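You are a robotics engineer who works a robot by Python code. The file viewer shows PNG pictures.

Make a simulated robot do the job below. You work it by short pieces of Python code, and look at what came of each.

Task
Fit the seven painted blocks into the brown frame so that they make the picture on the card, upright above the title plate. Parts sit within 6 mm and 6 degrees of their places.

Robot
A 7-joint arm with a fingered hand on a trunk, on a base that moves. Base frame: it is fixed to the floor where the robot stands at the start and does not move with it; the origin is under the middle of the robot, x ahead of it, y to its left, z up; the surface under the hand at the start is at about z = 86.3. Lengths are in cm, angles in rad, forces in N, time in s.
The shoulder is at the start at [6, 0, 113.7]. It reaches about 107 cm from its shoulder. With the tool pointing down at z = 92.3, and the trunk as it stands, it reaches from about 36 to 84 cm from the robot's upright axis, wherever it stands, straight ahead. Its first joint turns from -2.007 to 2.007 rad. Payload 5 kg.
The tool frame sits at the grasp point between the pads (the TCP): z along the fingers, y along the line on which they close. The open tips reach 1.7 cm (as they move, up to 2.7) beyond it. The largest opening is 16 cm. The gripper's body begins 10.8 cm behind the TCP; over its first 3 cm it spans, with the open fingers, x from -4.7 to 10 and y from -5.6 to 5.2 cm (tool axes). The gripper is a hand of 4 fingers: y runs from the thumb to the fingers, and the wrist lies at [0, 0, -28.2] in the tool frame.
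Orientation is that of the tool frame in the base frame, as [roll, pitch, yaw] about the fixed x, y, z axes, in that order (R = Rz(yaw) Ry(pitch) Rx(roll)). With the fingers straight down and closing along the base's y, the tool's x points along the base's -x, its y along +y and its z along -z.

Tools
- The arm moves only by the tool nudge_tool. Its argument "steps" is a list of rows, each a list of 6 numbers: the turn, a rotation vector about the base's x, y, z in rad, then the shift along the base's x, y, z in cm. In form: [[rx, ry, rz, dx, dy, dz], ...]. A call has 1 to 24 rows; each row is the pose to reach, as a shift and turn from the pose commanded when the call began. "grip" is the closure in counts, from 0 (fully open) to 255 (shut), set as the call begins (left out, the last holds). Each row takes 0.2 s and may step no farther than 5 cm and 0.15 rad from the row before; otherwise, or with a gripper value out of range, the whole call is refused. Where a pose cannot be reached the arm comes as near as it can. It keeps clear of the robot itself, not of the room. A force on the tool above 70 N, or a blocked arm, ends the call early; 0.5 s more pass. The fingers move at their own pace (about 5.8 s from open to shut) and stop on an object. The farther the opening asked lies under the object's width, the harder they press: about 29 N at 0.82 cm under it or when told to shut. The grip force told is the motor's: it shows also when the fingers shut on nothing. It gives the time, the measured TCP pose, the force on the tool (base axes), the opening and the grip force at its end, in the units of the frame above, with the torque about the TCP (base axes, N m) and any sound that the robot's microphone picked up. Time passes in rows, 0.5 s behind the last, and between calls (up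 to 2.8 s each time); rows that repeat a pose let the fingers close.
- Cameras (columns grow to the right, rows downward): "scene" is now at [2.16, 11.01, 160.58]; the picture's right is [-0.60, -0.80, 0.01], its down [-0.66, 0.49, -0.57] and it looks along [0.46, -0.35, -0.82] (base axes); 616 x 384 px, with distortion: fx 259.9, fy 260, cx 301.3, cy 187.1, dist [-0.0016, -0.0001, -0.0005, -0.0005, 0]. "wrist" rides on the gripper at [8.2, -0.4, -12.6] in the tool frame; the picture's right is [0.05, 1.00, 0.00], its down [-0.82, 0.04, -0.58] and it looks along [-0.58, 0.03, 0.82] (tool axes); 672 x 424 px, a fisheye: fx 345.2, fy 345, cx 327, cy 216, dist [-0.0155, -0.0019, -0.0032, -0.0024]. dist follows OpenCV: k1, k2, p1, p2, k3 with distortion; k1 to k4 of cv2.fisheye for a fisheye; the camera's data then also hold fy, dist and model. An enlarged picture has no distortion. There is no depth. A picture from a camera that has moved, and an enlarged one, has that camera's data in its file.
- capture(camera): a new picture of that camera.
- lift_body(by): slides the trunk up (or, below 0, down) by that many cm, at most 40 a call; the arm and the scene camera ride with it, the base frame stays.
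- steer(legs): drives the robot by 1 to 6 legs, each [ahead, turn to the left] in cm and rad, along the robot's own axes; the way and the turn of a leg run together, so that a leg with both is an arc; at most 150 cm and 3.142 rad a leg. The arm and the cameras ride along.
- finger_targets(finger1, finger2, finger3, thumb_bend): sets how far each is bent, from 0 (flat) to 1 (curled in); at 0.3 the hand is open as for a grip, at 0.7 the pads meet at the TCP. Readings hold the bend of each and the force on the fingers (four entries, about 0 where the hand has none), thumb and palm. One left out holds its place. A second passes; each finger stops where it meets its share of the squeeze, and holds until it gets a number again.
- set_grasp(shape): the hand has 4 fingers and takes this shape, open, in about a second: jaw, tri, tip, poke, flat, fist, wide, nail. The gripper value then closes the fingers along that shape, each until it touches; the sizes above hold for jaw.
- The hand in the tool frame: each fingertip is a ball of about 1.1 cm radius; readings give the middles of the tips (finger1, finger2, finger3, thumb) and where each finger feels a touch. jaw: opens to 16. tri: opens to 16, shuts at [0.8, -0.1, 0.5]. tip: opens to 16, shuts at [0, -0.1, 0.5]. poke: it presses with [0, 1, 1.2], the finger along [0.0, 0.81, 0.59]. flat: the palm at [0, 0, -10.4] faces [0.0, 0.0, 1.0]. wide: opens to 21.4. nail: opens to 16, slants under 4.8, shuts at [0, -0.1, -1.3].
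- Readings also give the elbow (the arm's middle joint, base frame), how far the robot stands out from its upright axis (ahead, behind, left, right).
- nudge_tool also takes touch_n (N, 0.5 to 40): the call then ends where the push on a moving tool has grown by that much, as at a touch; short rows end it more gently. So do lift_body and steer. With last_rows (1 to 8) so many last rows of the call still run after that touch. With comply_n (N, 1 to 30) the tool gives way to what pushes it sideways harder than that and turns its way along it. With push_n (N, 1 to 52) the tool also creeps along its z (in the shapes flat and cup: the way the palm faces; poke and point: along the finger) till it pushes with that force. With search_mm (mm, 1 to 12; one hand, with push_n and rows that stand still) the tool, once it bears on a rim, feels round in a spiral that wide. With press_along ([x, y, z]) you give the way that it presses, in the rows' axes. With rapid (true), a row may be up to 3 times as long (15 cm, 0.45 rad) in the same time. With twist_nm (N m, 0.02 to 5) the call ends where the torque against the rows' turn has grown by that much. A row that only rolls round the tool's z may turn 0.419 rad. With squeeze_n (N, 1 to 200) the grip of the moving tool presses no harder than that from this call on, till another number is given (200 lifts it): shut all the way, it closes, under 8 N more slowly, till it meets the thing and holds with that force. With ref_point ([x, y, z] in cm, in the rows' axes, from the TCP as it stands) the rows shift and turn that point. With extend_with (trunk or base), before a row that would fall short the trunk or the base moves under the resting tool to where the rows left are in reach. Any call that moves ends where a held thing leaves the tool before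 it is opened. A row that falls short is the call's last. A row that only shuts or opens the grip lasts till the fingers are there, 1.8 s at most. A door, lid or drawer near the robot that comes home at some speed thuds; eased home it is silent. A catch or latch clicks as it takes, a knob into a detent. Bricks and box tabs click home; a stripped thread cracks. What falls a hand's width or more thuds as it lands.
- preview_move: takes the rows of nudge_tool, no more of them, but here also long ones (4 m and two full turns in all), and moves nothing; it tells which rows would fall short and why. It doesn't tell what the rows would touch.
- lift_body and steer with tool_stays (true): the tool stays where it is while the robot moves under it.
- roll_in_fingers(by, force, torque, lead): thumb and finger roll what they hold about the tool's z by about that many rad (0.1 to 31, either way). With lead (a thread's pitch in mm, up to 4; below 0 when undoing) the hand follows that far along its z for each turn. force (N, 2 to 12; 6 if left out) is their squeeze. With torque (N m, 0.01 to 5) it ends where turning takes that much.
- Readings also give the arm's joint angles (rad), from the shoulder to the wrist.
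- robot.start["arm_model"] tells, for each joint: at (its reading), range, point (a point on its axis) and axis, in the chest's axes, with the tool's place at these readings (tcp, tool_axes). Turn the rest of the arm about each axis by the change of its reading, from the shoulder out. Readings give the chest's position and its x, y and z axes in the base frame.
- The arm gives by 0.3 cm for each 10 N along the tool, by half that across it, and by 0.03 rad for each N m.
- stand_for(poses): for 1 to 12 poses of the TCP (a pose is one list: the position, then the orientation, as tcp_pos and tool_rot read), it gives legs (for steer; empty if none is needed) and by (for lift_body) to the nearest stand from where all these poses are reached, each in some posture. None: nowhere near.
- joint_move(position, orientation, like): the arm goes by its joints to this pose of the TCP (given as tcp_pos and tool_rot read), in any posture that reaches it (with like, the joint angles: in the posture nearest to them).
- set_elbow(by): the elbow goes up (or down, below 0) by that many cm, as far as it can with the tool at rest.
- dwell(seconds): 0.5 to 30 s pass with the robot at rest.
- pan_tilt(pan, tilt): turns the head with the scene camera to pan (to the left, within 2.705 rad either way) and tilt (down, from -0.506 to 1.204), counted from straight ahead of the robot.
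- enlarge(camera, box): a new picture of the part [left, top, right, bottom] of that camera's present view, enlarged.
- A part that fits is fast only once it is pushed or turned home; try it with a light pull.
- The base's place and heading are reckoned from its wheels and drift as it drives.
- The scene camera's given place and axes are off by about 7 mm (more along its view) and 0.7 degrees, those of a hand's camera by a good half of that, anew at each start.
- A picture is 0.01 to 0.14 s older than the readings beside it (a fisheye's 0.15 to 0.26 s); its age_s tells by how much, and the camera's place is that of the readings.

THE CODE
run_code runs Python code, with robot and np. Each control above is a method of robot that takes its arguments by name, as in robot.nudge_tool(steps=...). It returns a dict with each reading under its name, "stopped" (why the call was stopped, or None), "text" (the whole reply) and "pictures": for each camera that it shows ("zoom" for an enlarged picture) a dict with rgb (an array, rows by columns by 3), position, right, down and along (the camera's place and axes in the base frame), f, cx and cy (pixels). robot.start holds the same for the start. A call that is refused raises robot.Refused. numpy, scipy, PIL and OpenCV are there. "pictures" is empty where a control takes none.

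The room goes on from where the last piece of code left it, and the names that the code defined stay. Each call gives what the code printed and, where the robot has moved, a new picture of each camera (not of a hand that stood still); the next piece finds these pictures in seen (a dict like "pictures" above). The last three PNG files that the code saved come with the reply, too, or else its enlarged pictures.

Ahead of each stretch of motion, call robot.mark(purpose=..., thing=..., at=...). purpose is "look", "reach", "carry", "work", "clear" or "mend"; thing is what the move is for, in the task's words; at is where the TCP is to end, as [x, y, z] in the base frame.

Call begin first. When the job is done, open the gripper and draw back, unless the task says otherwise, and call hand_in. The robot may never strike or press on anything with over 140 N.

Request:
begin()

```text
The code runs in /workdir/runs/start0.
clock: 0.0
tcp_pos: [43.05, -17.87, 119.91]
tool_rot: [3.141, -0.002, 3.142]
ft_force: [0.8, 0.2, -0.1]
wrist_torque: [0.04, 0.02, 0.0]
gripper_width: 16.02
finger_force: 0.0
shape: jaw
bend: [0.3, 0.3, 0.3, 0.3]
finger forces: [0.0, 0.0, 0.0, 0.0, 0.0, 0.0]
fingertips: [[3.03, 9.0, 0.67], [0.05, 8.92, 0.7], [-3.09, 9.1, 0.72], [0.01, -9.16, 0.36]]
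joint angles: [0.351, -0.096, -0.11, 1.871, -0.489, 1.618, -2.513]
elbow: [6.02, -0.3, 152.89]
trunk travel left (down, up): [-74.6, 24.4]
robot x, y, heading: [-0.52, 0.2, -0.001]
stands out: [49.8, 30.2, 34.5, 34.5]
chest position: [1.31, -0.1, 113.93]
chest axes: [[0.9999, 0.0, -0.0122], [0.0, 1.0, 0.0], [0.0122, 0.0, 0.9999]]
head pan, tilt: [-0.642, 0.948]
at 0 s; pictures: scene, wrist
```

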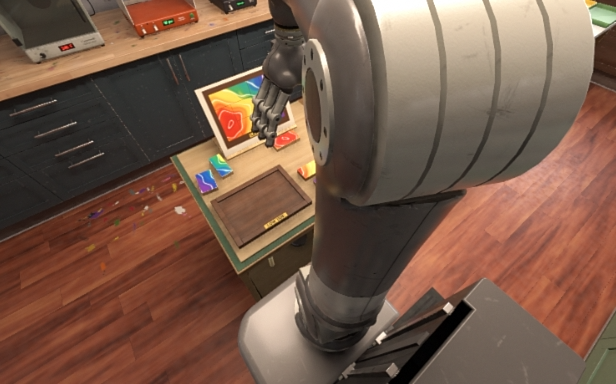

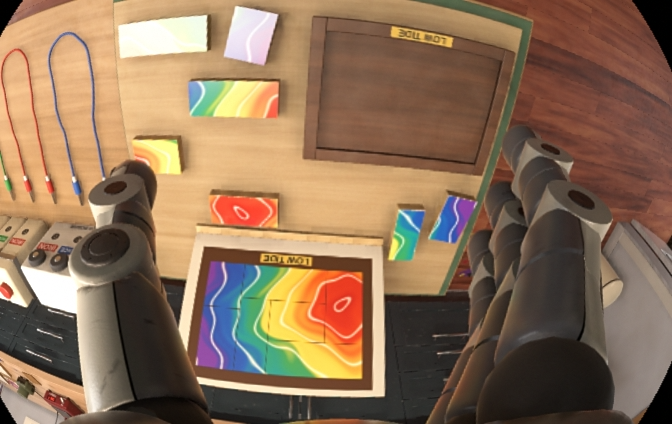

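```python
from PIL import Image
import cv2
print(robot.start.keys())
for k,v in robot.start['pictures'].items():
    print(k,{a:b for a,b in v.items() if a!='rgb'})
print(robot.start['arm_model'])
def save(p,name):
    Image.fromarray(np.asarray(p['rgb']).astype(np.uint8)).save(name)
Z={}
for n,b in dict(card=[170,230,400,400],blocks=[100,0,320,140],frame=[290,0,540,190]).items():
    r=robot.enlarge(camera='wrist',box=b)
    Z[n]=r['pictures']['zoom']
    print({a:b for a,b in Z[n].items() if a!='rgb'}, Z[n]['rgb'].shape)
    save(Z[n],n+'.png')
```

```text
dict_keys(['stopped', 'text', 'clock', 'tcp_pos', 'tool_rot', 'ft_force', 'wrist_torque', 'gripper_width', 'finger_force', 'shape', 'bend', 'finger forces', 'fingertips', 'joint angles', 'elbow', 'trunk travel left (down, up)', 'robot x, y, heading', 'stands out', 'chest position', 'chest axes', 'head pan, tilt', 'pictures', 'arm_model'])
scene {'position': array([  2.16,  11.01, 160.58]), 'right': array([-0.5992, -0.8005,  0.0073]), 'down': array([-0.6575,  0.4869, -0.5749]), 'along': array([ 0.4567, -0.3493, -0.8182]), 'f': 259.9, 'cx': 301.3, 'cy': 187.1, 'fy': 260.0, 'dist': array([-0.0016, -0.0001, -0.0005, -0.0005,  0.    ]), 'model': 'radial', 'age_s': 0.089}
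wrist {'position': array([ 34.99, -18.28, 132.54]), 'right': array([-5.050e-02,  9.988e-01, -4.000e-04]), 'down': array([0.8155, 0.0415, 0.5773]), 'along': array([ 0.5765,  0.0288, -0.8165]), 'f': 345.2, 'cx': 327.0, 'cy': 216.0, 'fy': 345.0, 'dist': array([-0.0155, -0.0019, -0.0032, -0.0024]), 'model': 'fisheye', 'age_s': 0.162}
{'at': [0.35011, -0.09529, -0.10996, 1.87169, -0.48817, 1.61827, -2.5124], 'range': [[-1.95477, 1.95477], [-0.31416, 2.70526], [-2.56563, 2.56563], [0.03491, 2.56563], [-2.86234, 2.86234], [-2.86234, 2.86234], [-3.00197, 3.00197]], 'point': [[4.74, 0.0, -10.18], [4.62, 0.0, -0.18], [3.44, 0.38, 11.36], [4.21, -0.49, 38.71], [15.95, -6.32, 40.14], [39.49, -17.87, 34.96], [39.66, -17.87, 27.96]], 'axis': [[0.0122, 0.0, -0.9999], [0.343, 0.9393, 0.0042], [-0.1015, 0.0326, 0.9943], [0.4433, 0.8962, 0.0159], [0.8807, -0.4322, -0.194], [0.7117, 0.5098, -0.4833], [0.0235, 0.0005, -0.9997]], 'slides': [False, False, False, False, False, False, False], 'tcp': [40.15, -17.86, 6.79], 'tool_axes': [[-0.9997, -0.0001, -0.0235], [-0.0001, 1.0, 0.0005], [0.0235, 0.0005, -0.9997]]}
{'position': array([ 34.99, -18.28, 132.54]), 'right': array([-5.050e-02,  9.988e-01, -4.000e-04]), 'down': array([0.8155, 0.0415, 0.5773]), 'along': array([ 0.5765,  0.0288, -0.8165]), 'f': 845.9, 'cx': 468.9, 'cy': 43.7, 'age_s': 0.162} (672, 672, 3)
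{'position': array([ 34.99, -18.28, 132.54]), 'right': array([-5.050e-02,  9.988e-01, -4.000e-04]), 'down': array([0.8155, 0.0415, 0.5773]), 'along': array([ 0.5765,  0.0288, -0.8165]), 'f': 715.3, 'cx': 686.5, 'cy': 743.0, 'age_s': 0.162} (672, 672, 3)
{'position': array([ 34.99, -18.28, 132.54]), 'right': array([-5.050e-02,  9.988e-01, -4.000e-04]), 'down': array([0.8155, 0.0415, 0.5773]), 'along': array([ 0.5765,  0.0288, -0.8165]), 'f': 673.3, 'cx': 84.4, 'cy': 659.5, 'age_s': 0.162} (672, 672, 3)
at 0 s; pictures: card.png, blocks.png, frame.png
```

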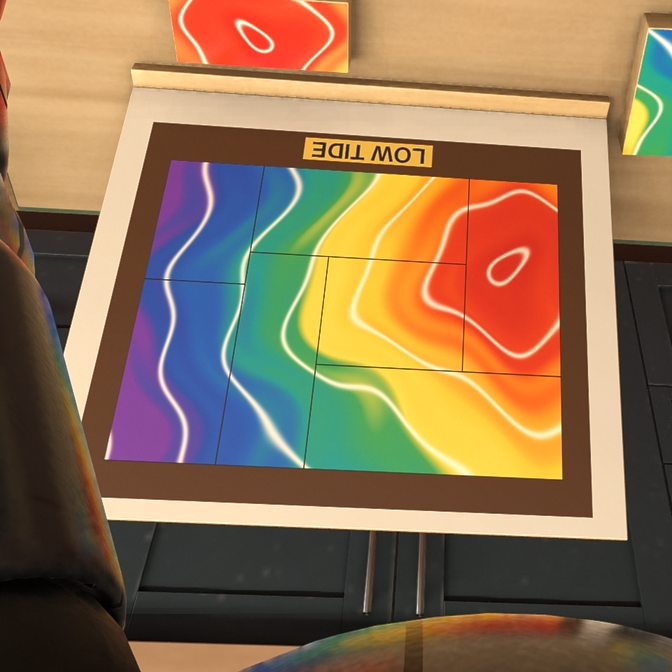

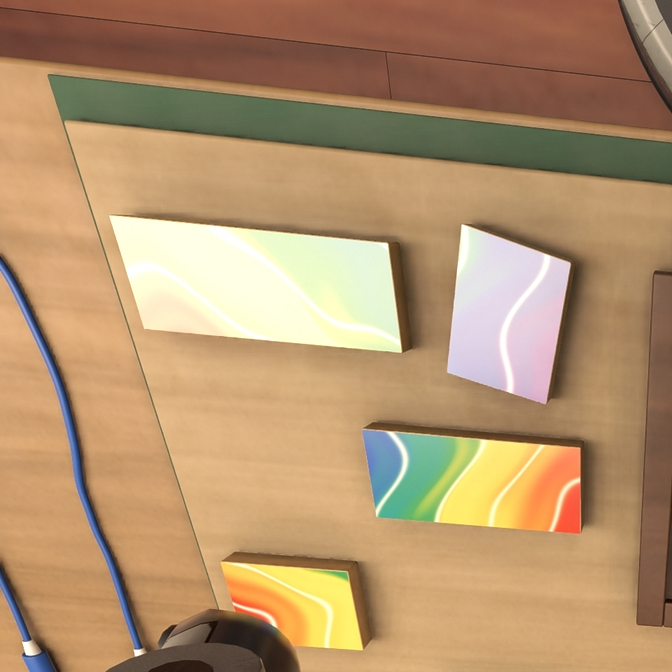

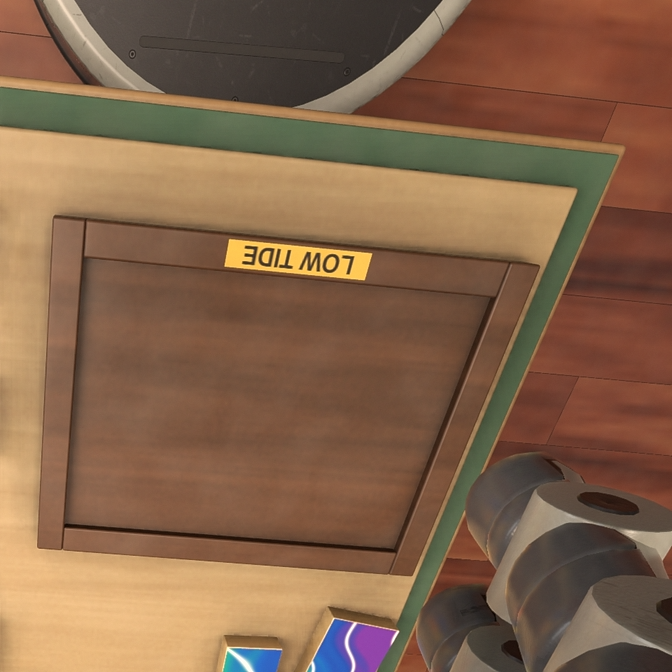

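```python
def proj(p,P):
    P=np.atleast_2d(np.asarray(P,float))-p['position']
    x=P@p['right'];y=P@p['down'];z=P@p['along']
    a=x/z;b=y/z
    m=p.get('model');fy=p.get('fy',p['f'])
    if m=='fisheye':
        r=np.hypot(x,y);th=np.arctan2(r,z);k=p['dist']
        td=th*(1+k[0]*th**2+k[1]*th**4+k[2]*th**6+k[3]*th**8)
        a=x/np.maximum(r,1e-9)*td;b=y/np.maximum(r,1e-9)*td
    elif m=='radial':
        k1,k2,p1,p2,k3=p['dist'];r2=a*a+b*b;s=1+k1*r2+k2*r2*r2+k3*r2**3
        a,b=a*s+2*p1*a*b+p2*(r2+2*a*a),b*s+p1*(r2+2*b*b)+2*p2*a*b
    return np.c_[p['f']*a+p['cx'],fy*b+p['cy']]
def ray(p,uv):
    uv=np.atleast_2d(np.asarray(uv,float));fy=p.get('fy',p['f'])
    K=np.array([[p['f'],0,p['cx']],[0,fy,p['cy']],[0,0,1.]])
    m=p.get('model')
    if m=='fisheye': n=cv2.fisheye.undistortPoints(uv[:,None],K,np.array(p['dist'],float))[:,0]
    elif m=='radial': n=cv2.undistortPoints(uv[:,None],K,np.array(p['dist'],float))[:,0]
    else: n=(uv-[p['cx'],p['cy']])/[p['f'],fy]
    d=n[:,:1]*p['right']+n[:,1:]*p['down']+p['along']
    return d/np.linalg.norm(d,axis=1,keepdims=True)
def onz(p,uv,z):
    d=ray(p,uv);t=(z-p['position'][2])/d[:,2]
    return p['position']+d*t[:,None]
def ortho(p,z,x0,x1,y0,y1,s=20):
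    # picture up = +x, right = -y
    xs=x1-(np.arange(int((x1-x0)*s))+.5)/s; ys=y1-(np.arange(int((y1-y0)*s))+.5)/s
    X,Y=np.meshgrid(xs,ys,indexing='ij')
    uv=proj(p,np.c_[X.ravel(),Y.ravel(),np.full(X.size,z)]).astype(np.float32)
    return cv2.remap(np.asarray(p['rgb']).astype(np.uint8),uv[:,0].reshape(X.shape),uv[:,1].reshape(X.shape),cv2.INTER_CUBIC)
def tri(obs):
    A=np.zeros((3,3));b=np.zeros(3)
    for p,uv in obs:
        d=ray(p,uv)[0];M=np.eye(3)-np.outer(d,d);A+=M;b+=M@p['position']
    P=np.linalg.solve(A,b)
    return P,[np.linalg.norm(np.cross(P-p['position'],ray(p,uv)[0])) for p,uv in obs]
def zoom(cam,box,name=None):
    p=robot.enlarge(camera=cam,box=[int(v) for v in box])['pictures']['zoom']
    if name: Z[name]=p; save(p,name+'.png')
    return p
np.set_printoptions(precision=3,suppress=True)
W0=robot.start['pictures']['wrist'];S0=robot.start['pictures']['scene']
Image.fromarray(ortho(W0,88,20,80,-60,20,14)).save('o.png')
zoom('scene',[190,140,320,270],'s_frame')
zoom('scene',[190,55,310,175],'s_card')
```

```text
at 0 s; pictures: o.png, s_frame.png, s_card.png
```

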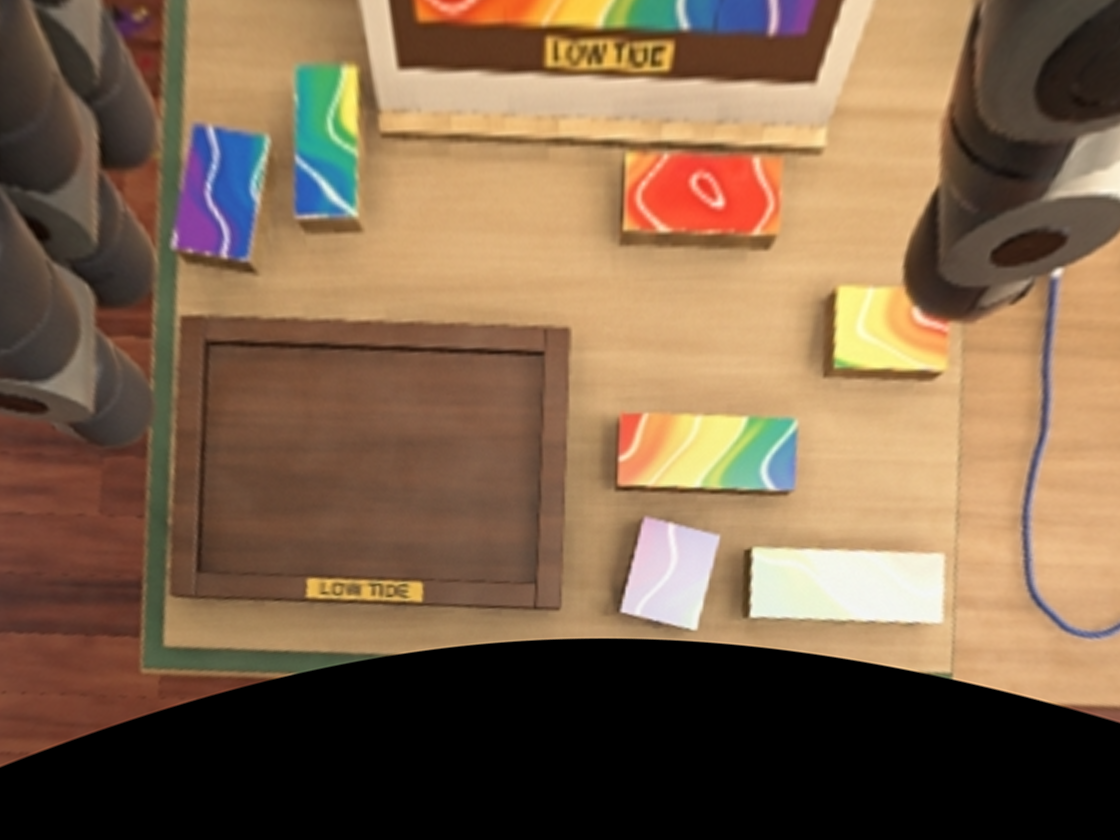

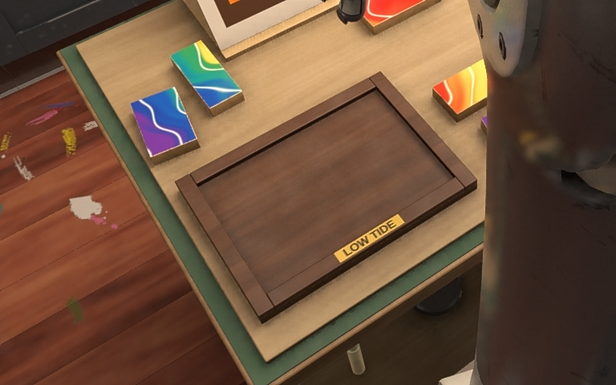

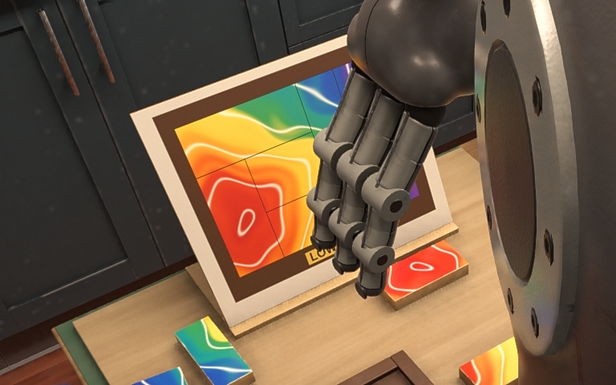

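```python
src=np.float32([[562,479],[105,459.5],[171.5,160],[557,184]]) # TL,TR,BR,BL upright
H=cv2.getPerspectiveTransform(src,np.float32([[40,40],[1000,40],[1000,680],[40,680]]))
card=cv2.warpPerspective(Z['card']['rgb'].astype(np.uint8),H,(1040,780),flags=cv2.INTER_CUBIC)
Image.fromarray(card).save('cardr.png')
cent=dict(red=(244,210),yel=(157,155),rain=(234,98),pale=(164,38),lil=(252,36),grn=(407,232),pur=(453,217))
ims=[]
for n,(u,v) in cent.items():
    t=max(0,v-56)
    p=zoom('wrist',[u-56,t,u+56,t+112]);Z['w0_'+n]=p;ims.append(p['rgb'].astype(np.uint8));print(n,p['rgb'].shape,p['f'])
Image.fromarray(np.vstack([np.hstack(ims[:2]),np.hstack(ims[2:4])])).save('a.png')
Image.fromarray(np.vstack([np.hstack(ims[4:6]),np.hstack([ims[6],ims[6]*0])])).save('b.png')
```

```text
red (672, 672, 3) 1896.7
yel (672, 672, 3) 1415.0
rain (672, 672, 3) 1607.0
pale (672, 672, 3) 1164.2
lil (672, 672, 3) 1436.6
grn (672, 672, 3) 1896.7
pur (672, 672, 3) 1738.9
at 0 s; pictures: cardr.png, a.png, b.png
```

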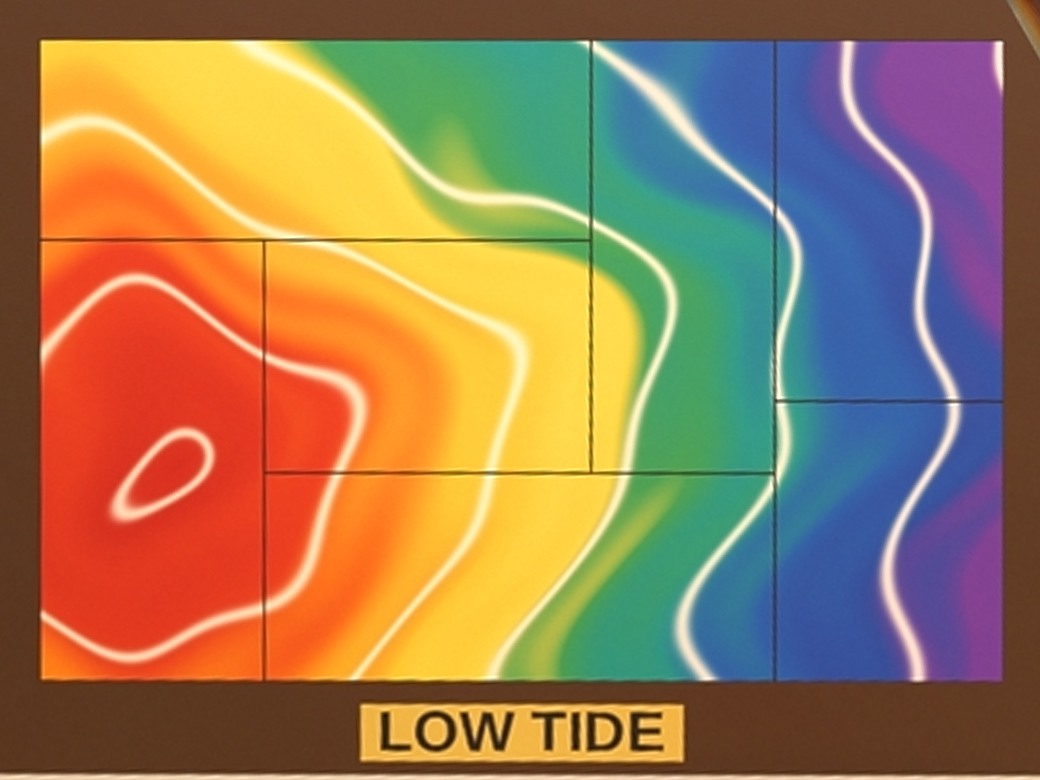

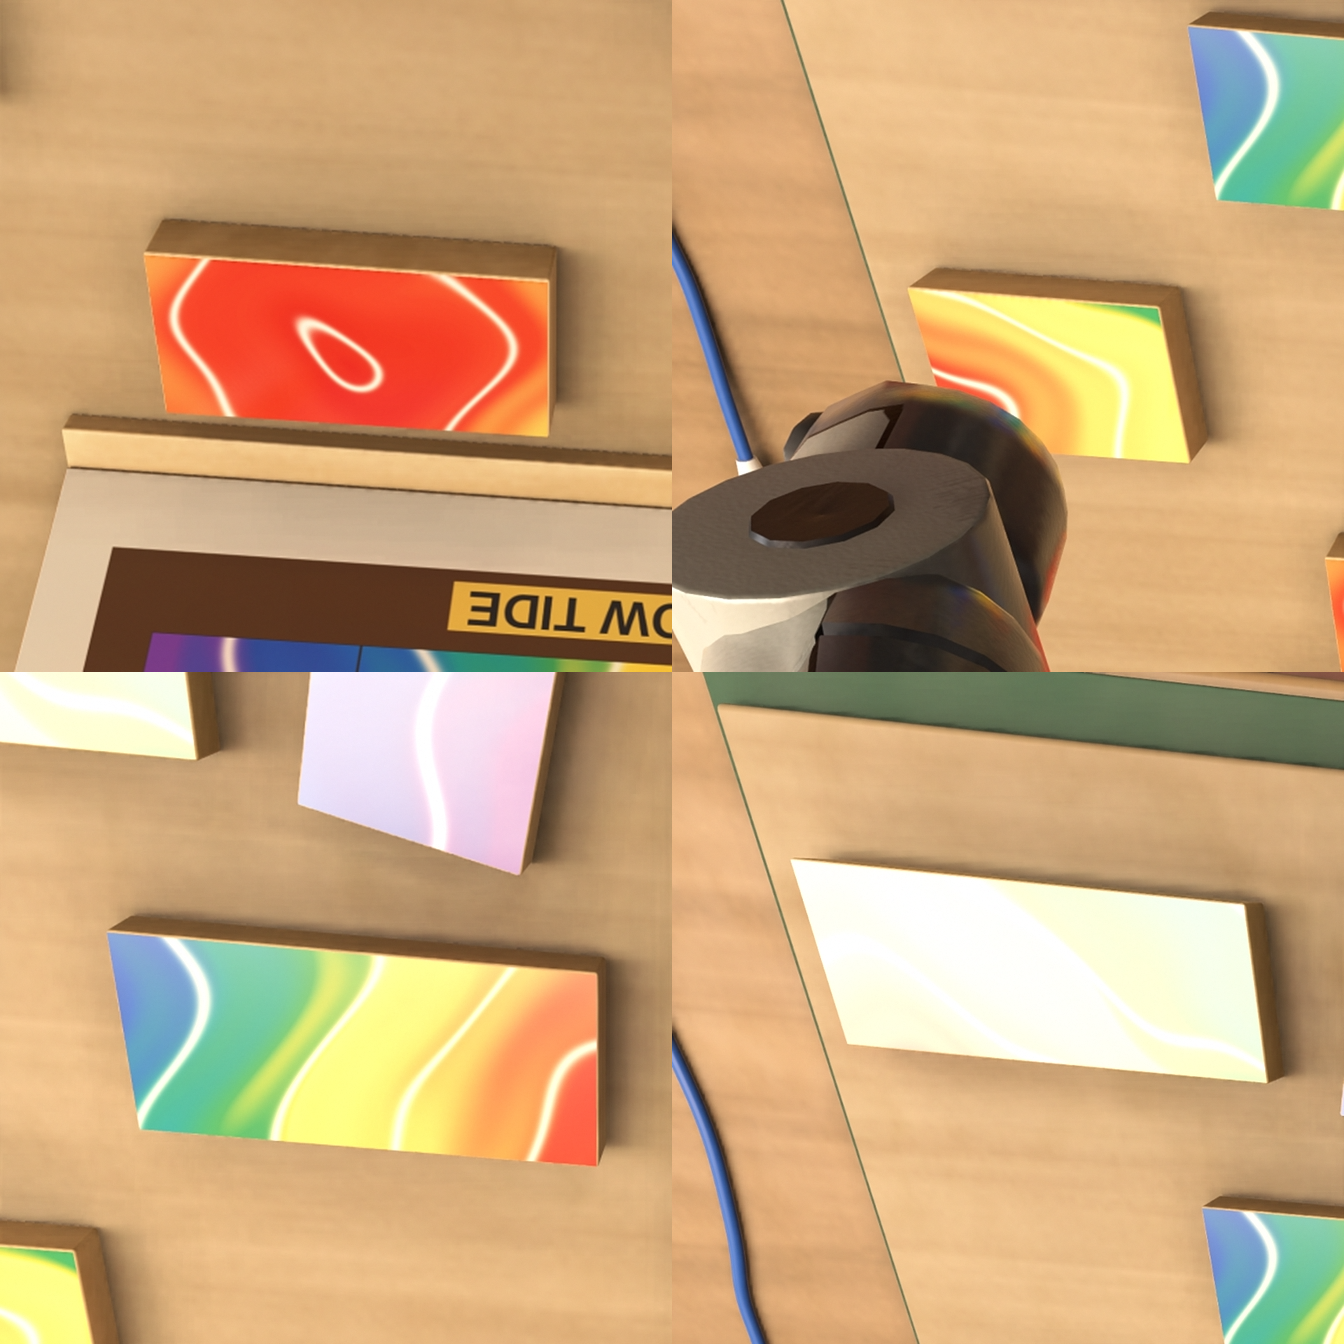

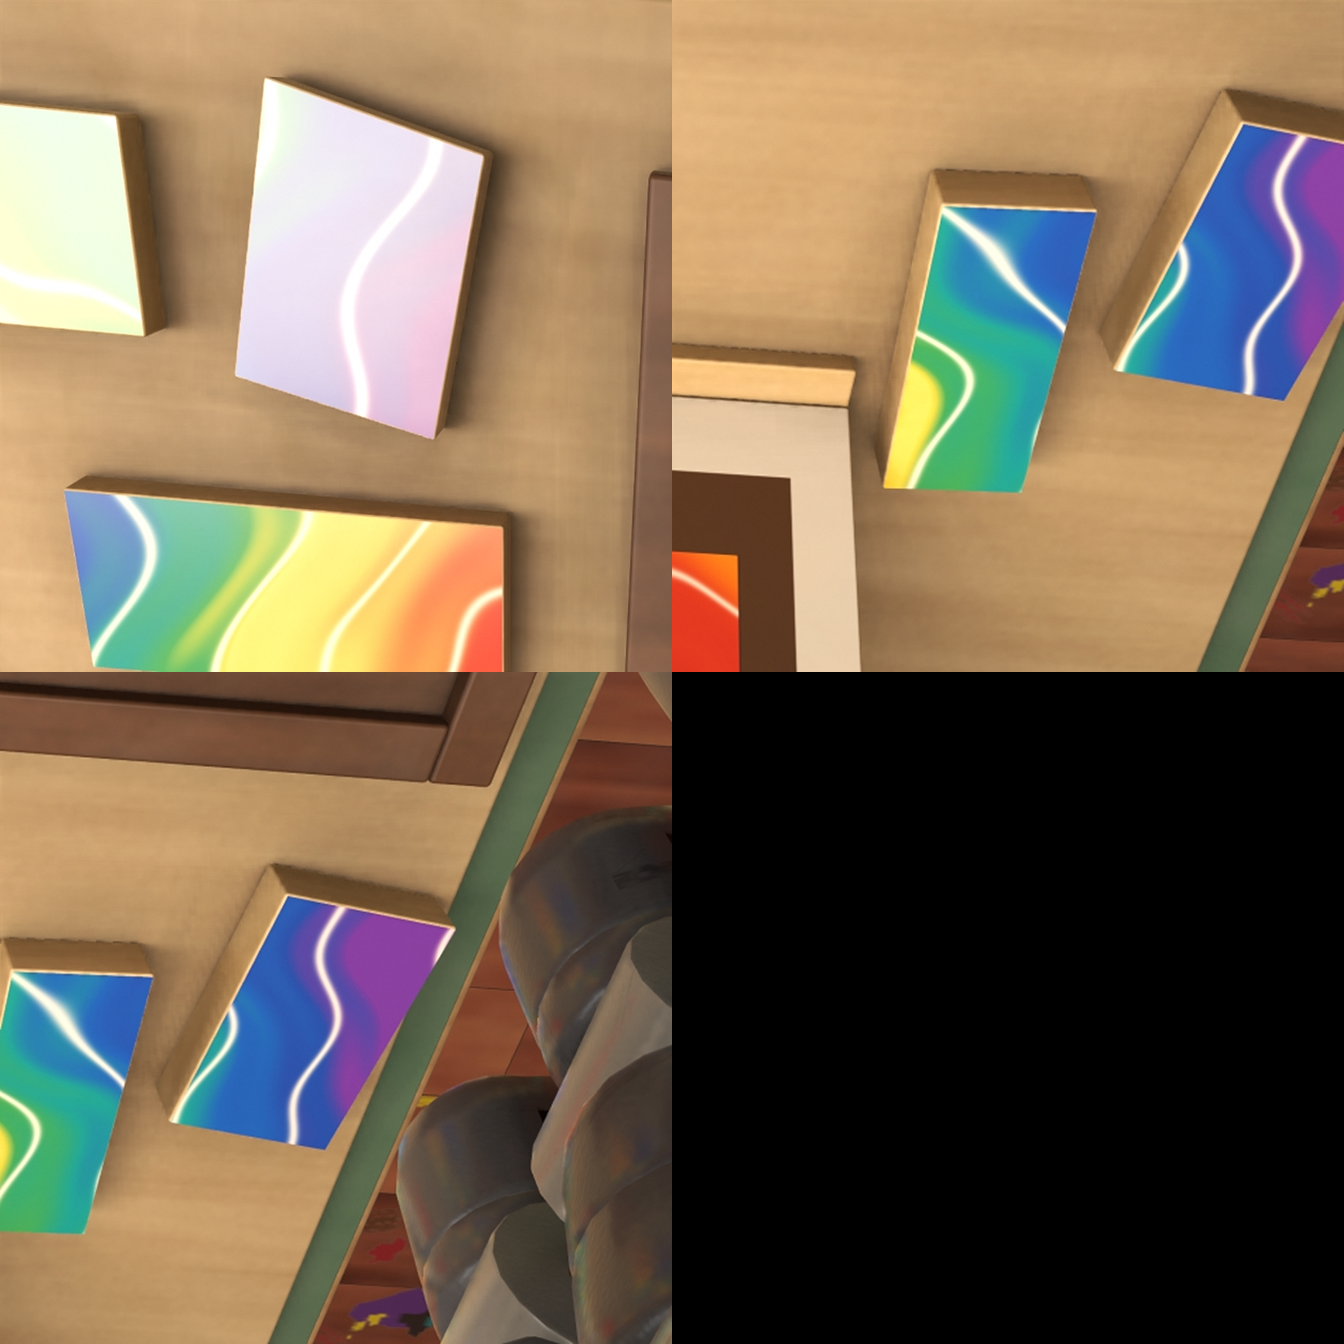

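```python
C=dict(red=[(549,281),(548,436),(166,413),(145,253)],
 yel=[(908-672,288),(1161-672,308),(1190-672,462),None],
 rain=[(598,1165-672),(139,1129-672),(108,932-672),(597,972-672)],
 pale=[(791-672,858-672),(1245-672,904-672),(1268-672,1082-672),(847-672,1044-672)],
 lil=[(265,78),(484,155),(435,438),(236,376)],
 grn=[(942-672,206),(1096-672,210),(1021-672,492),(884-672,488)],
 pur=[(288,895-672),(455,928-672),(325,1149-672),(171,1121-672)])
def height(p,top,bot,zb=86.3):
    B=onz(p,bot,zb)[0];d=ray(p,top)[0];o=p['position']
    t=((B-o)[:2]@d[:2])/(d[:2]@d[:2]);return (o+t*d)[2]-zb
print(height(Z['w0_red'],(145,253),(163,219)),height(Z['w0_yel'],(1190-672,462),(1209-672,439)),height(Z['w0_pur'],(288,223),(272,193)),height(Z['w0_grn'],(1096-672,210),(1083-672,176)))
for n,c in C.items():
    P=onz(Z['w0_'+n],[q for q in c if q],88.0)
    print(n,P[:,:2].round(2).tolist(),np.linalg.norm(P-np.roll(P,-1,0),axis=1))
sf=Z['s_frame']
for n,i,uv in [('pur',0,(196,138)),('pur',1,(150,157)),('pur',2,(130,103)),('pur',3,(174,87)),('grn',0,(242,91)),('grn',1,(210,108)),('grn',2,(171,56)),('grn',3,(201,40)),('rain',0,(433,88)),('rain',3,(456,113))]:
    print(n,i,tri([(Z['w0_'+n],C[n][i]),(sf,uv)]))
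ims=[]
for n,(u,v) in dict(f0=(322,30),f1=(505,60),f2=(318,150),f3=(478,160)).items():
    t=max(0,v-35)
    p=zoom('wrist',[u-35,t,u+35,t+70]);Z['w0_'+n]=p;ims.append(p['rgb'].astype(np.uint8))
Image.fromarray(np.vstack([np.hstack(ims[:2]),np.hstack(ims[2:4])])).save('a.png')
ims=[]
for n,(u,v) in dict(f0=(303,200),f1=(243,243),f2=(280,170),f3=(216,200)).items():
    p=zoom('scene',[u-24,v-15,u+24,v+15]);Z['s0_'+n]=p;ims.append(p['rgb'].astype(np.uint8))
Image.fromarray(np.vstack([np.hstack(ims[:2]),np.hstack(ims[2:4])])).save('b.png');print(ims[0].shape)
```

```text
1.8086362405728238 1.8041220562477491 1.7269361921439241 1.7320711690239108
red [[63.73, -24.4], [69.16, -24.6], [68.88, -35.72], [63.38, -35.49]] [ 5.431 11.123  5.505 11.092]
yel [[53.63, -47.55], [53.9, -39.44], [59.61, -39.68]] [8.118 5.719 9.89 ]
rain [[50.56, -24.22], [50.18, -36.91], [45.06, -36.69], [45.4, -24.07]] [12.693  5.133 12.628  5.158]
pale [[35.52, -47.23], [35.99, -33.49], [40.93, -33.65], [40.51, -47.43]] [13.75   4.948 13.792  4.997]
lil [[35.03, -29.64], [36.36, -24.22], [43.13, -25.89], [41.83, -31.32]] [5.584 6.98  5.583 7.005]
grn [[64.69, -5.35], [64.6, -0.96], [75.46, -0.95], [75.51, -5.32]] [ 4.399 10.856  4.37  10.821]
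pur [[61.52, 2.47], [62.43, 7.86], [71.28, 6.33], [70.35, 0.93]] [5.465 8.984 5.481 8.965]
pur 0 (array([61.795,  2.879, 86.463]), [np.float64(0.5738796828487347), np.float64(0.5738796828486913)])
pur 1 (array([62.609,  8.364, 86.48 ]), [np.float64(0.6635355369861305), np.float64(0.6635355369861241)])
pur 2 (array([71.711,  6.898, 86.308]), [np.float64(0.7419895569514176), np.float64(0.7419895569513995)])
pur 3 (array([71.021,  1.47 , 86.041]), [np.float64(0.702793565725726), np.float64(0.7027935657257344)])
grn 0 (array([65.415, -4.991, 85.871]), [np.float64(0.5967251817048077), np.float64(0.5967251817048231)])
grn 1 (array([65.098, -0.541, 86.205]), [np.float64(0.599668021870192), np.float64(0.5996680218701991)])
grn 2 (array([76.094, -0.5  , 86.078]), [np.float64(0.8244018679170732), np.float64(0.8244018679170794)])
grn 3 (array([76.524, -4.898, 85.77 ]), [np.float64(0.7531940636327503), np.float64(0.7531940636327896)])
rain 0 (array([ 51.479, -24.633,  85.213]), [np.float64(0.06444290084301416), np.float64(0.06444290084300931)])
rain 3 (array([ 45.899, -24.214,  86.223]), [np.float64(0.11754321955936124), np.float64(0.11754321955937728)])
(385, 616, 3)
at 0 s; pictures: a.png, b.png
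```

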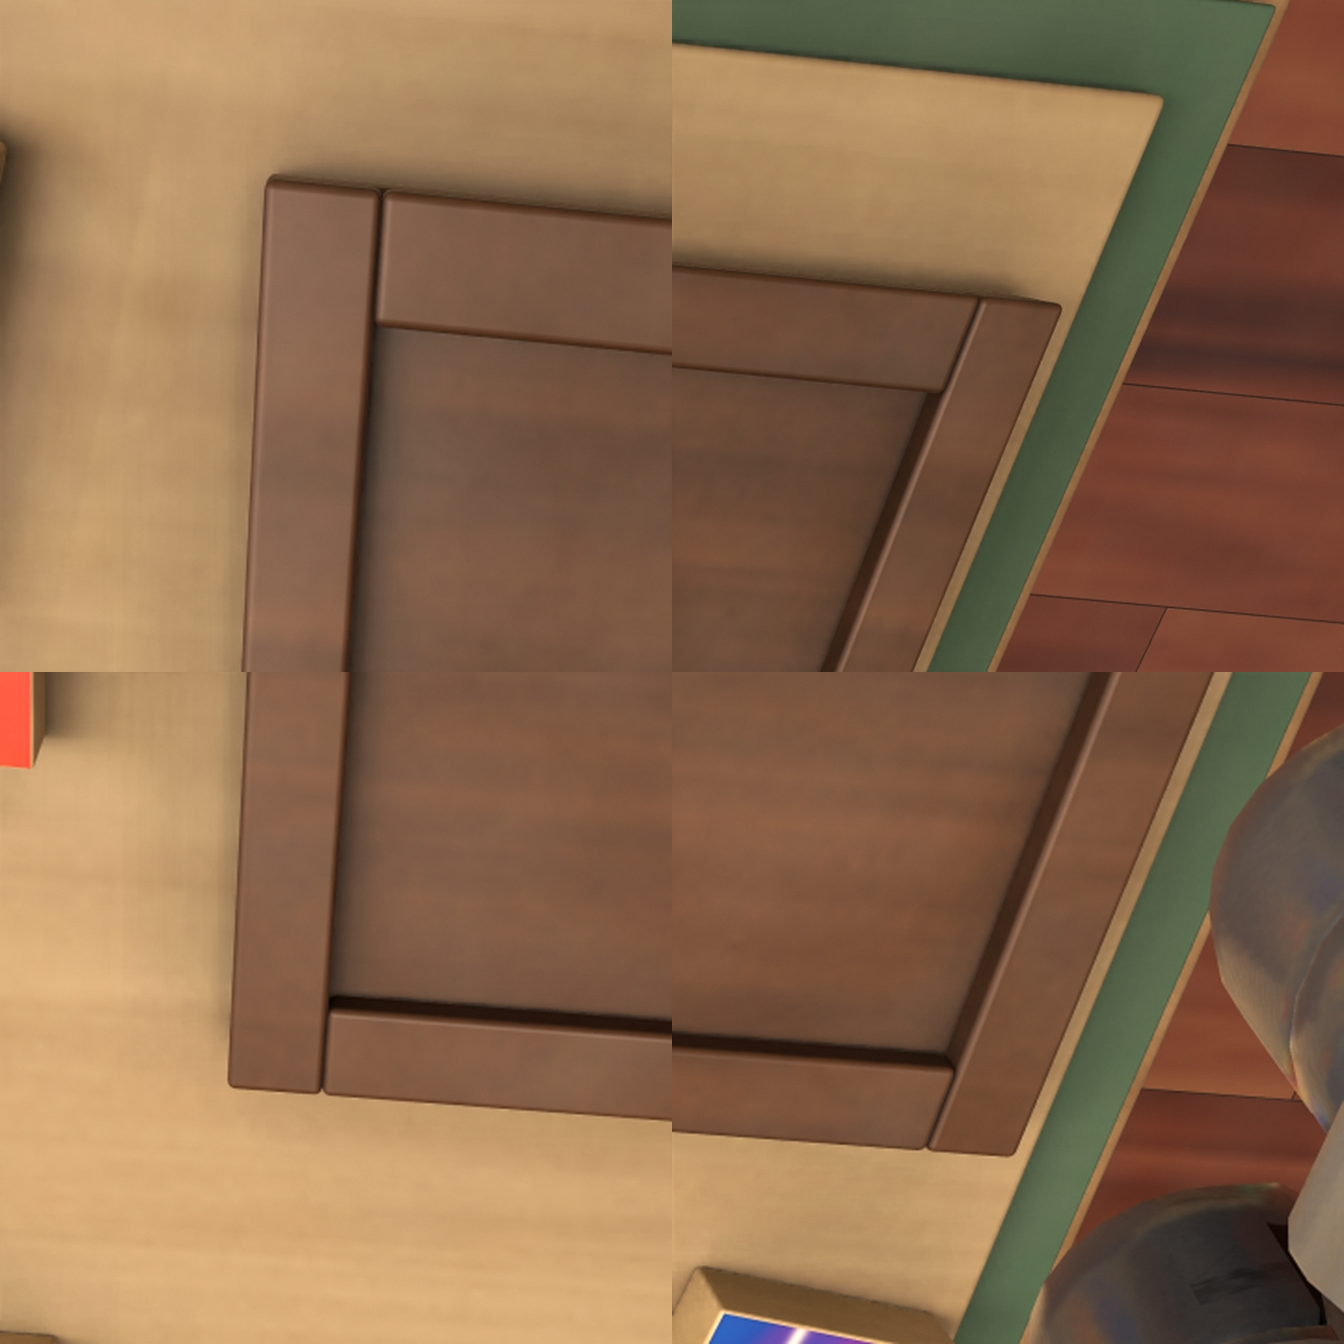

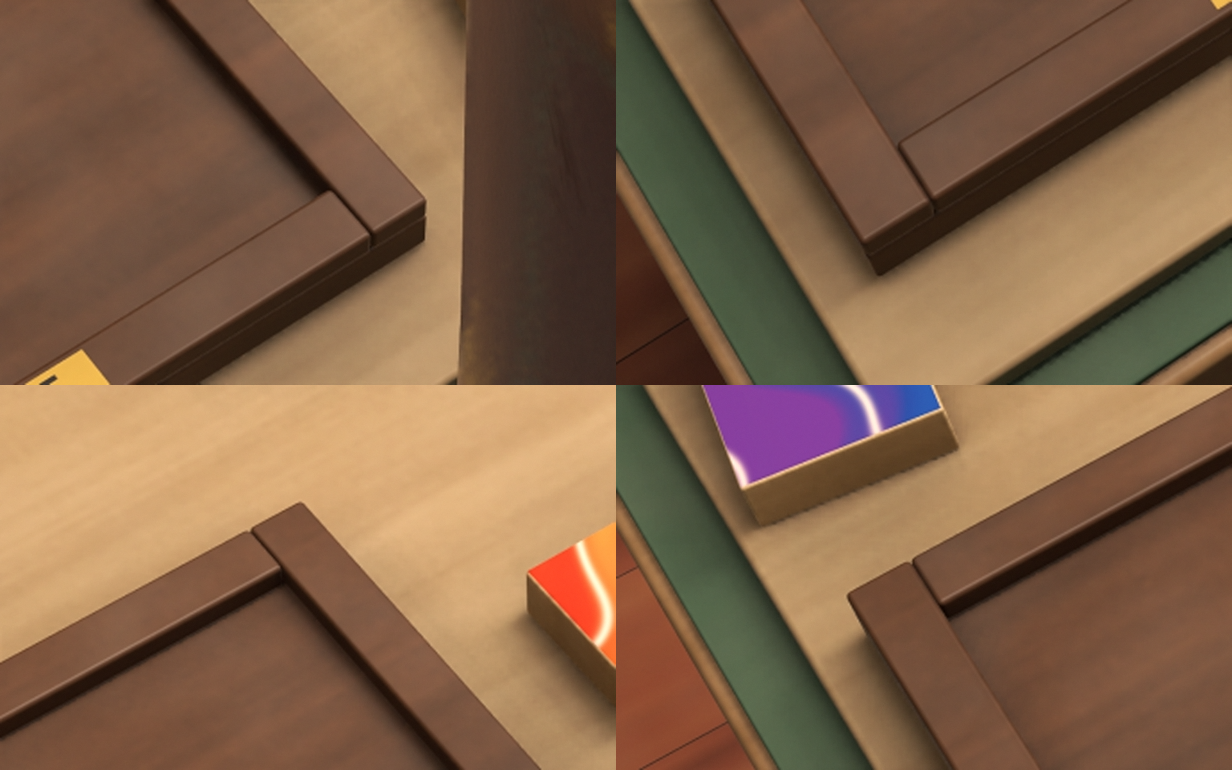

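```python
print('frame h',height(Z['s0_f0'],(426,200),(425,240)),'floor',height(Z['s0_f0'],(426,216),(425,240)),'block',height(Z['s0_f3'],(942-616,409-385),(959-616,448-385)),height(Z['s0_f3'],(744-616,489-385),(762-616,526-385)))
FC=dict(f0=(376,327),f1=(943-672,393),f2=(329,1008-672),f3=(955-672,1066-672))
for z in (88.1,88.3):
    P=np.array([onz(Z['w0_'+k],FC[k],z)[0] for k in ('f3','f2','f0','f1')]);print(P,np.linalg.norm(P-np.roll(P,-1,0),axis=1),P.mean(0))
    d=P-np.roll(P,-1,0);print(np.degrees(np.arctan2(d[:,1],d[:,0])))
# card stand
p=Z['w0_red'];print('ledge foot',onz(p,[(72,413),(672,456)],86.3),height(p,(63,429),(72,413)))
p=Z['w0_grn'];print('ledge foot',onz(p,[(848-672,357)],86.3),height(p,(855-672,371),(848-672,357)))
print(tri([(Z['card'],(627,540)),(Z['s_card'],(131,113))]))
print(tri([(Z['card'],(562,479)),(Z['s_card'],(175,129))]),tri([(Z['card'],(557,184)),(Z['s_card'],(240,276))]))
from scipy.spatial.transform import Rotation as Rot
from scipy.optimize import least_squares
AM=robot.start['arm_model']
def fk(q,st=robot.start):
    R=np.eye(3);t=np.zeros(3);pts=[]
    for i in range(7):
        a=np.array(AM['axis'][i]);a/=np.linalg.norm(a);c=np.array(AM['point'][i])
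        pts.append(R@c+t)
        Ri=Rot.from_rotvec(a*(q[i]-AM['at'][i])).as_matrix();ti=c-Ri@c
        t=R@ti+t;R=R@Ri
    Cx=np.array(st['chest axes']).T;cp=np.array(st['chest position'])
    return Cx@(R@np.array(AM['tcp'])+t)+cp,Cx@R@np.array(AM['tool_axes']).T,np.array(pts)@Cx.T+cp
print(fk(robot.start['joint angles']))
print(robot.start['text'])
```

```text
frame h 1.9517607887855064 floor 1.1812540914734626 block 1.8192162101741616 1.7211556887437212
[[ 55.655   5.441  88.1  ]
 [ 54.93  -18.726  88.1  ]
 [ 38.435 -18.138  88.1  ]
 [ 39.213   6.063  88.1  ]] [24.178 16.505 24.214 16.454] [47.058 -6.34  88.1  ]
[ 88.281  -2.042 -91.841 177.835]
[[ 55.562   5.335  88.3  ]
 [ 54.84  -18.724  88.3  ]
 [ 38.42  -18.139  88.3  ]
 [ 39.194   5.954  88.3  ]] [24.07  16.43  24.105 16.38 ] [47.004 -6.394 88.3  ]
[ 88.281  -2.042 -91.841 177.835]
ledge foot [[ 70.315 -39.236  86.3  ]
 [ 71.041 -21.051  86.3  ]] 0.812269264298564
ledge foot [[71.629 -6.806 86.3  ]] 0.7272124886622322
(array([ 83.712,  -6.691, 109.317]), [np.float64(0.9260609982872223), np.float64(0.9260609982872257)])
(array([ 82.718, -10.205, 106.513]), [np.float64(0.9316761332124763), np.float64(0.9316761332124803)]) (array([ 76.258, -10.076,  89.526]), [np.float64(0.6394292803723155), np.float64(0.6394292803723065)])
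(array([ 41.531, -18.028, 120.285]), array([[-1.   , -0.   ,  0.012],
       [-0.   ,  1.   , -0.001],
       [-0.012, -0.001, -1.   ]]), array([[  5.925,  -0.1  , 103.693],
       [  5.927,  -0.1  , 113.694],
       [  4.881,   0.284, 125.246],
       [  5.965,  -0.581, 152.585],
       [ 17.715,  -6.421, 153.89 ],
       [ 41.185, -17.996, 148.46 ],
       [ 41.277, -18.006, 141.458]]))
clock: 0.0
tcp_pos: [43.05, -17.87, 119.91]
tool_rot: [3.141, -0.002, 3.142]
ft_force: [0.8, 0.2, -0.1]
wrist_torque: [0.04, 0.02, 0.0]
gripper_width: 16.02
finger_force: 0.0
shape: jaw
bend: [0.3, 0.3, 0.3, 0.3]
finger forces: [0.0, 0.0, 0.0, 0.0, 0.0, 0.0]
fingertips: [[3.03, 9.0, 0.67], [0.05, 8.92, 0.7], [-3.09, 9.1, 0.72], [0.01, -9.16, 0.36]]
joint angles: [0.351, -0.096, -0.11, 1.871, -0.489, 1.618, -2.513]
elbow: [6.02, -0.3, 152.89]
trunk travel left (down, up): [-74.6, 24.4]
robot x, y, heading: [-0.52, 0.2, -0.001]
stands out: [49.8, 30.2, 34.5, 34.5]
chest position: [1.31, -0.1, 113.93]
chest axes: [[0.9999, 0.0, -0.0122], [0.0, 1.0, 0.0], [0.0122, 0.0, 0.9999]]
head pan, tilt: [-0.642, 0.948]
at 0 s; pictures: none, as the robot has not moved
```

```python
from scipy.interpolate import PchipInterpolator, CubicSpline
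R0=np.diag([-1.,1,-1])
def Rh(psi,tx=0,ty=0): return Rot.from_euler('z',psi).as_matrix()@R0@Rot.from_euler('xy',[tx,ty]).as_matrix()
ST=dict(robot.start);LOG=[]
def upd(r,show=True):
    ST.update({k:v for k,v in r.items() if k!='pictures'});LOG.append(r)
    if show:
        print({k:r[k] for k in ('stopped','clock','tcp_pos','tool_rot','ft_force','gripper_width','finger_force','finger forces','fingertips','joint angles') if k in r})
        for k in r:
            if k not in robot.start: print(k,r[k])
    return r
def pose(st=None):
    st=st or ST
    return np.array(st['tcp_pos'],float),Rot.from_euler('xyz',st['tool_rot']).as_matrix()
def angs(R,near):
    tx,ty,tz=Rot.from_matrix(R0@R).as_euler('xyz');psi=-tz
    return np.array([psi+2*np.pi*np.round((near-psi)/2/np.pi),tx,ty])
PSI=[0.0]
print(angs(Rh(-4,.1,.2),-4))
def prev(seq):
    p,R=pose();a=angs(R,PSI[0]);rows=[];cur=np.r_[p,a]
    for w in seq:
        w=np.array(w,float);n=max(1,int(np.ceil(abs(w[3]-cur[3])/1.2)))
        for s in np.arange(1,n+1)/n:
            q=cur+(w-cur)*s;rows.append([*Rot.from_matrix(Rh(*q[3:])@R.T).as_rotvec(),*(q[:3]-p)])
        cur=w
    return robot.preview_move(steps=np.array(rows).tolist())['text']
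h=np.pi/2
print(prev([[66,-30,98,0,0,0],[66,-30,88,0,0,0],[44.8,3,90,-h,0,0],[66.4,4.4,88,-h-.17,0,0],[50,-15.8,90,-3*h,0,0],[70,-3,88,-3*h,0,0],[49.6,-10.5,90,-h,0,0]]))
print(prev([[38.2,-40.4,88,-h,0,0],[52.7,-1.5,90,-3*h,0,0],[39,-27.8,88,-2*h-.24,0,0],[42,-15.5,90,0,0,0],[47.8,-30.5,88,-h,0,0],[41.5,-6.2,90,-h,0,0]]))
```

```text
[-4.   0.1  0.2]
would fall short: row 7, 8, 10, 11 (row 7: joint 7 at its end (1 is at the shoulder); short by 1.4 cm and 0.82 rad; another posture of the arm reaches the last pose; with extend_with the robot looks for a place from which the rows are in reach)
fingertips at the last pose, as now bent (base frame): [[58.5, -7.5, 89.2], [58.5, -10.5, 89.2], [58.5, -13.5, 89.3], [40.3, -10.5, 89.5]]
would fall short: row 4, 5, 6, 7, 8 (row 4: joint 7 at its end (1 is at the shoulder); short by 2.5 cm and 0.977 rad; another posture of the arm reaches the last pose; with extend_with the robot looks for a place from which the rows are in reach)
fingertips at the last pose, as now bent (base frame): [[50.4, -3.2, 89.2], [50.4, -6.2, 89.2], [50.4, -9.2, 89.3], [32.2, -6.2, 89.5]]
at 0 s; pictures: scene, wrist
```

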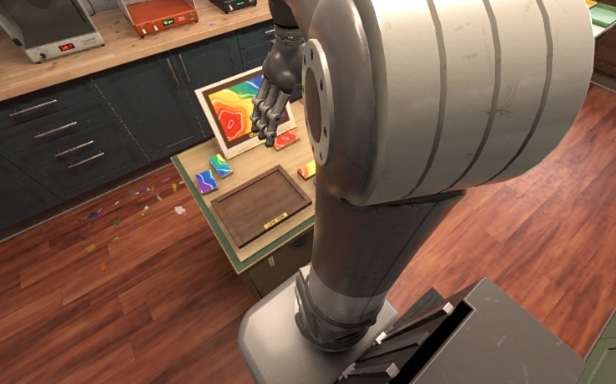

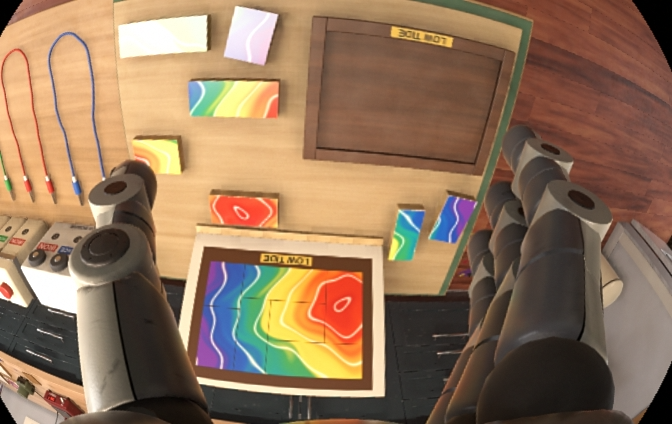

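```python
import re
for n,p in dict(red=[66,-30,88],pur=[66.4,4.4,88],grn=[70,-3,88],pale=[38.2,-40.4,88],lil=[39,-27.8,88],yel=[56.6,-43.6,88],Fpur=[50,-15.8,90],Fpale=[52.7,-1.5,90],Flil=[42,-15.5,90],Fred=[44.8,3,90]).items():
    out=[]
    for sg in (-1,1):
        seq=[p+[0,0,0]]+[p+[sg*a,0,0] for a in np.arange(1,24)*0.22]
        t=prev(seq);m=re.search(r'row (\d+)',t)
        out.append((round(sg*(int(m.group(1))-2)*.22,2),t[t.find('('):][:50]) if m else t[:50])
    print(n,out)
```

```text
red [(-3.08, '(row 16: joint 7 at its end (1 is at the shoulder)'), (1.1, '(row 7: joint 7 at its end (1 is at the shoulder);')]
pur [(-3.08, '(row 16: joint 7 at its end (1 is at the shoulder)'), (1.76, '(row 10: joint 7 at its end (1 is at the shoulder)')]
grn [(-3.08, '(row 16: joint 7 at its end (1 is at the shoulder)'), (1.54, '(row 9: joint 7 at its end (1 is at the shoulder);')]
pale [(-3.08, '(row 16: joint 7 at its end (1 is at the shoulder)'), (0.88, '(row 6: joint 7 at its end (1 is at the shoulder);')]
lil [(-3.08, '(row 16: joint 7 at its end (1 is at the shoulder)'), (1.32, '(row 8: joint 7 at its end (1 is at the shoulder);')]
yel [(-3.08, '(row 16: joint 7 at its end (1 is at the shoulder)'), (0.88, '(row 6: joint 7 at its end (1 is at the shoulder);')]
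Fpur [(-3.08, '(row 16: joint 7 at its end (1 is at the shoulder)'), (1.54, '(row 9: joint 7 at its end (1 is at the shoulder);')]
Fpale [(-3.08, '(row 16: joint 7 at its end (1 is at the shoulder)'), (1.76, '(row 10: joint 7 at its end (1 is at the shoulder)')]
Flil [(-3.08, '(row 16: joint 7 at its end (1 is at the shoulder)'), (1.54, '(row 9: joint 7 at its end (1 is at the shoulder);')]
Fred [(-3.08, '(row 16: joint 7 at its end (1 is at the shoulder)'), (2.2, '(row 12: joint 7 at its end (1 is at the shoulder)')]
at 0 s; pictures: scene, wrist
```

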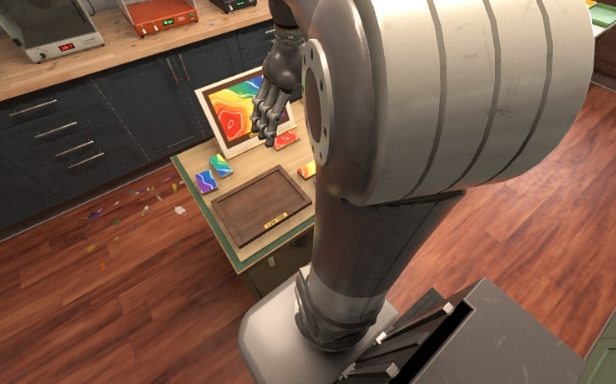

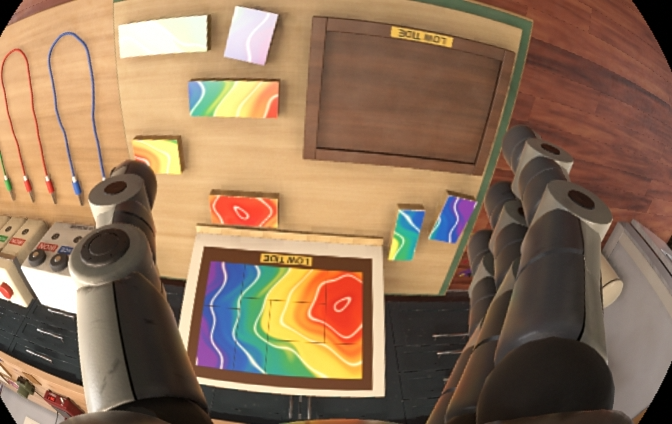

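```python
def prev(seq):
    p,R=pose();a=angs(R,PSI[0]);rows=[]
    for w in seq:
        w=np.array(w,float);rows.append([0,0,w[3]-a[0],*(w[:3]-p)])
    return robot.preview_move(steps=np.array(rows).tolist())['text']
for n,p in dict(pur=[66.4,4.4,88],grn=[70,-3,88],pale=[38.2,-40.4,88],lil=[39,-27.8,88],rain=[47.8,-30.5,88],yel=[56.6,-43.6,88],Fpur=[50,-15.8,90],Fpale=[52.7,-1.5,90],Flil=[42,-15.5,90],Frain=[41.5,-6,90]).items():
    out=[]
    for sg,rr in ((-1,3.8+np.arange(23)*.1),(1,.5+np.arange(23)*.1)):
        seq=[p+[0,0,0]]+[p+[sg*a,0,0] for a in rr]
        t=prev(seq);m=re.search(r'row (\d+)',t)
        out.append((round(sg*rr[max(0,int(m.group(1))-3)],2),t[t.find('('):][:30]) if m else t[:50])
    print(n,out)
```

```text
pur ['every row is in reach\nfingertips at the last pose,', (np.float64(1.8), '(row 16: joint 7 at its end (1')]
grn ['every row is in reach\nfingertips at the last pose,', (np.float64(1.6), '(row 14: joint 7 at its end (1')]
pale ['every row is in reach\nfingertips at the last pose,', (np.float64(1.0), '(row 8: joint 7 at its end (1 ')]
lil ['every row is in reach\nfingertips at the last pose,', (np.float64(1.3), '(row 11: joint 7 at its end (1')]
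rain ['every row is in reach\nfingertips at the last pose,', (np.float64(1.3), '(row 11: joint 7 at its end (1')]
yel ['every row is in reach\nfingertips at the last pose,', (np.float64(0.9), '(row 7: joint 7 at its end (1 ')]
Fpur ['every row is in reach\nfingertips at the last pose,', (np.float64(1.6), '(row 14: joint 7 at its end (1')]
Fpale ['every row is in reach\nfingertips at the last pose,', (np.float64(1.9), '(row 17: joint 7 at its end (1')]
Flil ['every row is in reach\nfingertips at the last pose,', (np.float64(1.7), '(row 15: joint 7 at its end (1')]
Frain ['every row is in reach\nfingertips at the last pose,', (np.float64(2.0), '(row 18: joint 7 at its end (1')]
at 0 s; pictures: scene, wrist
```

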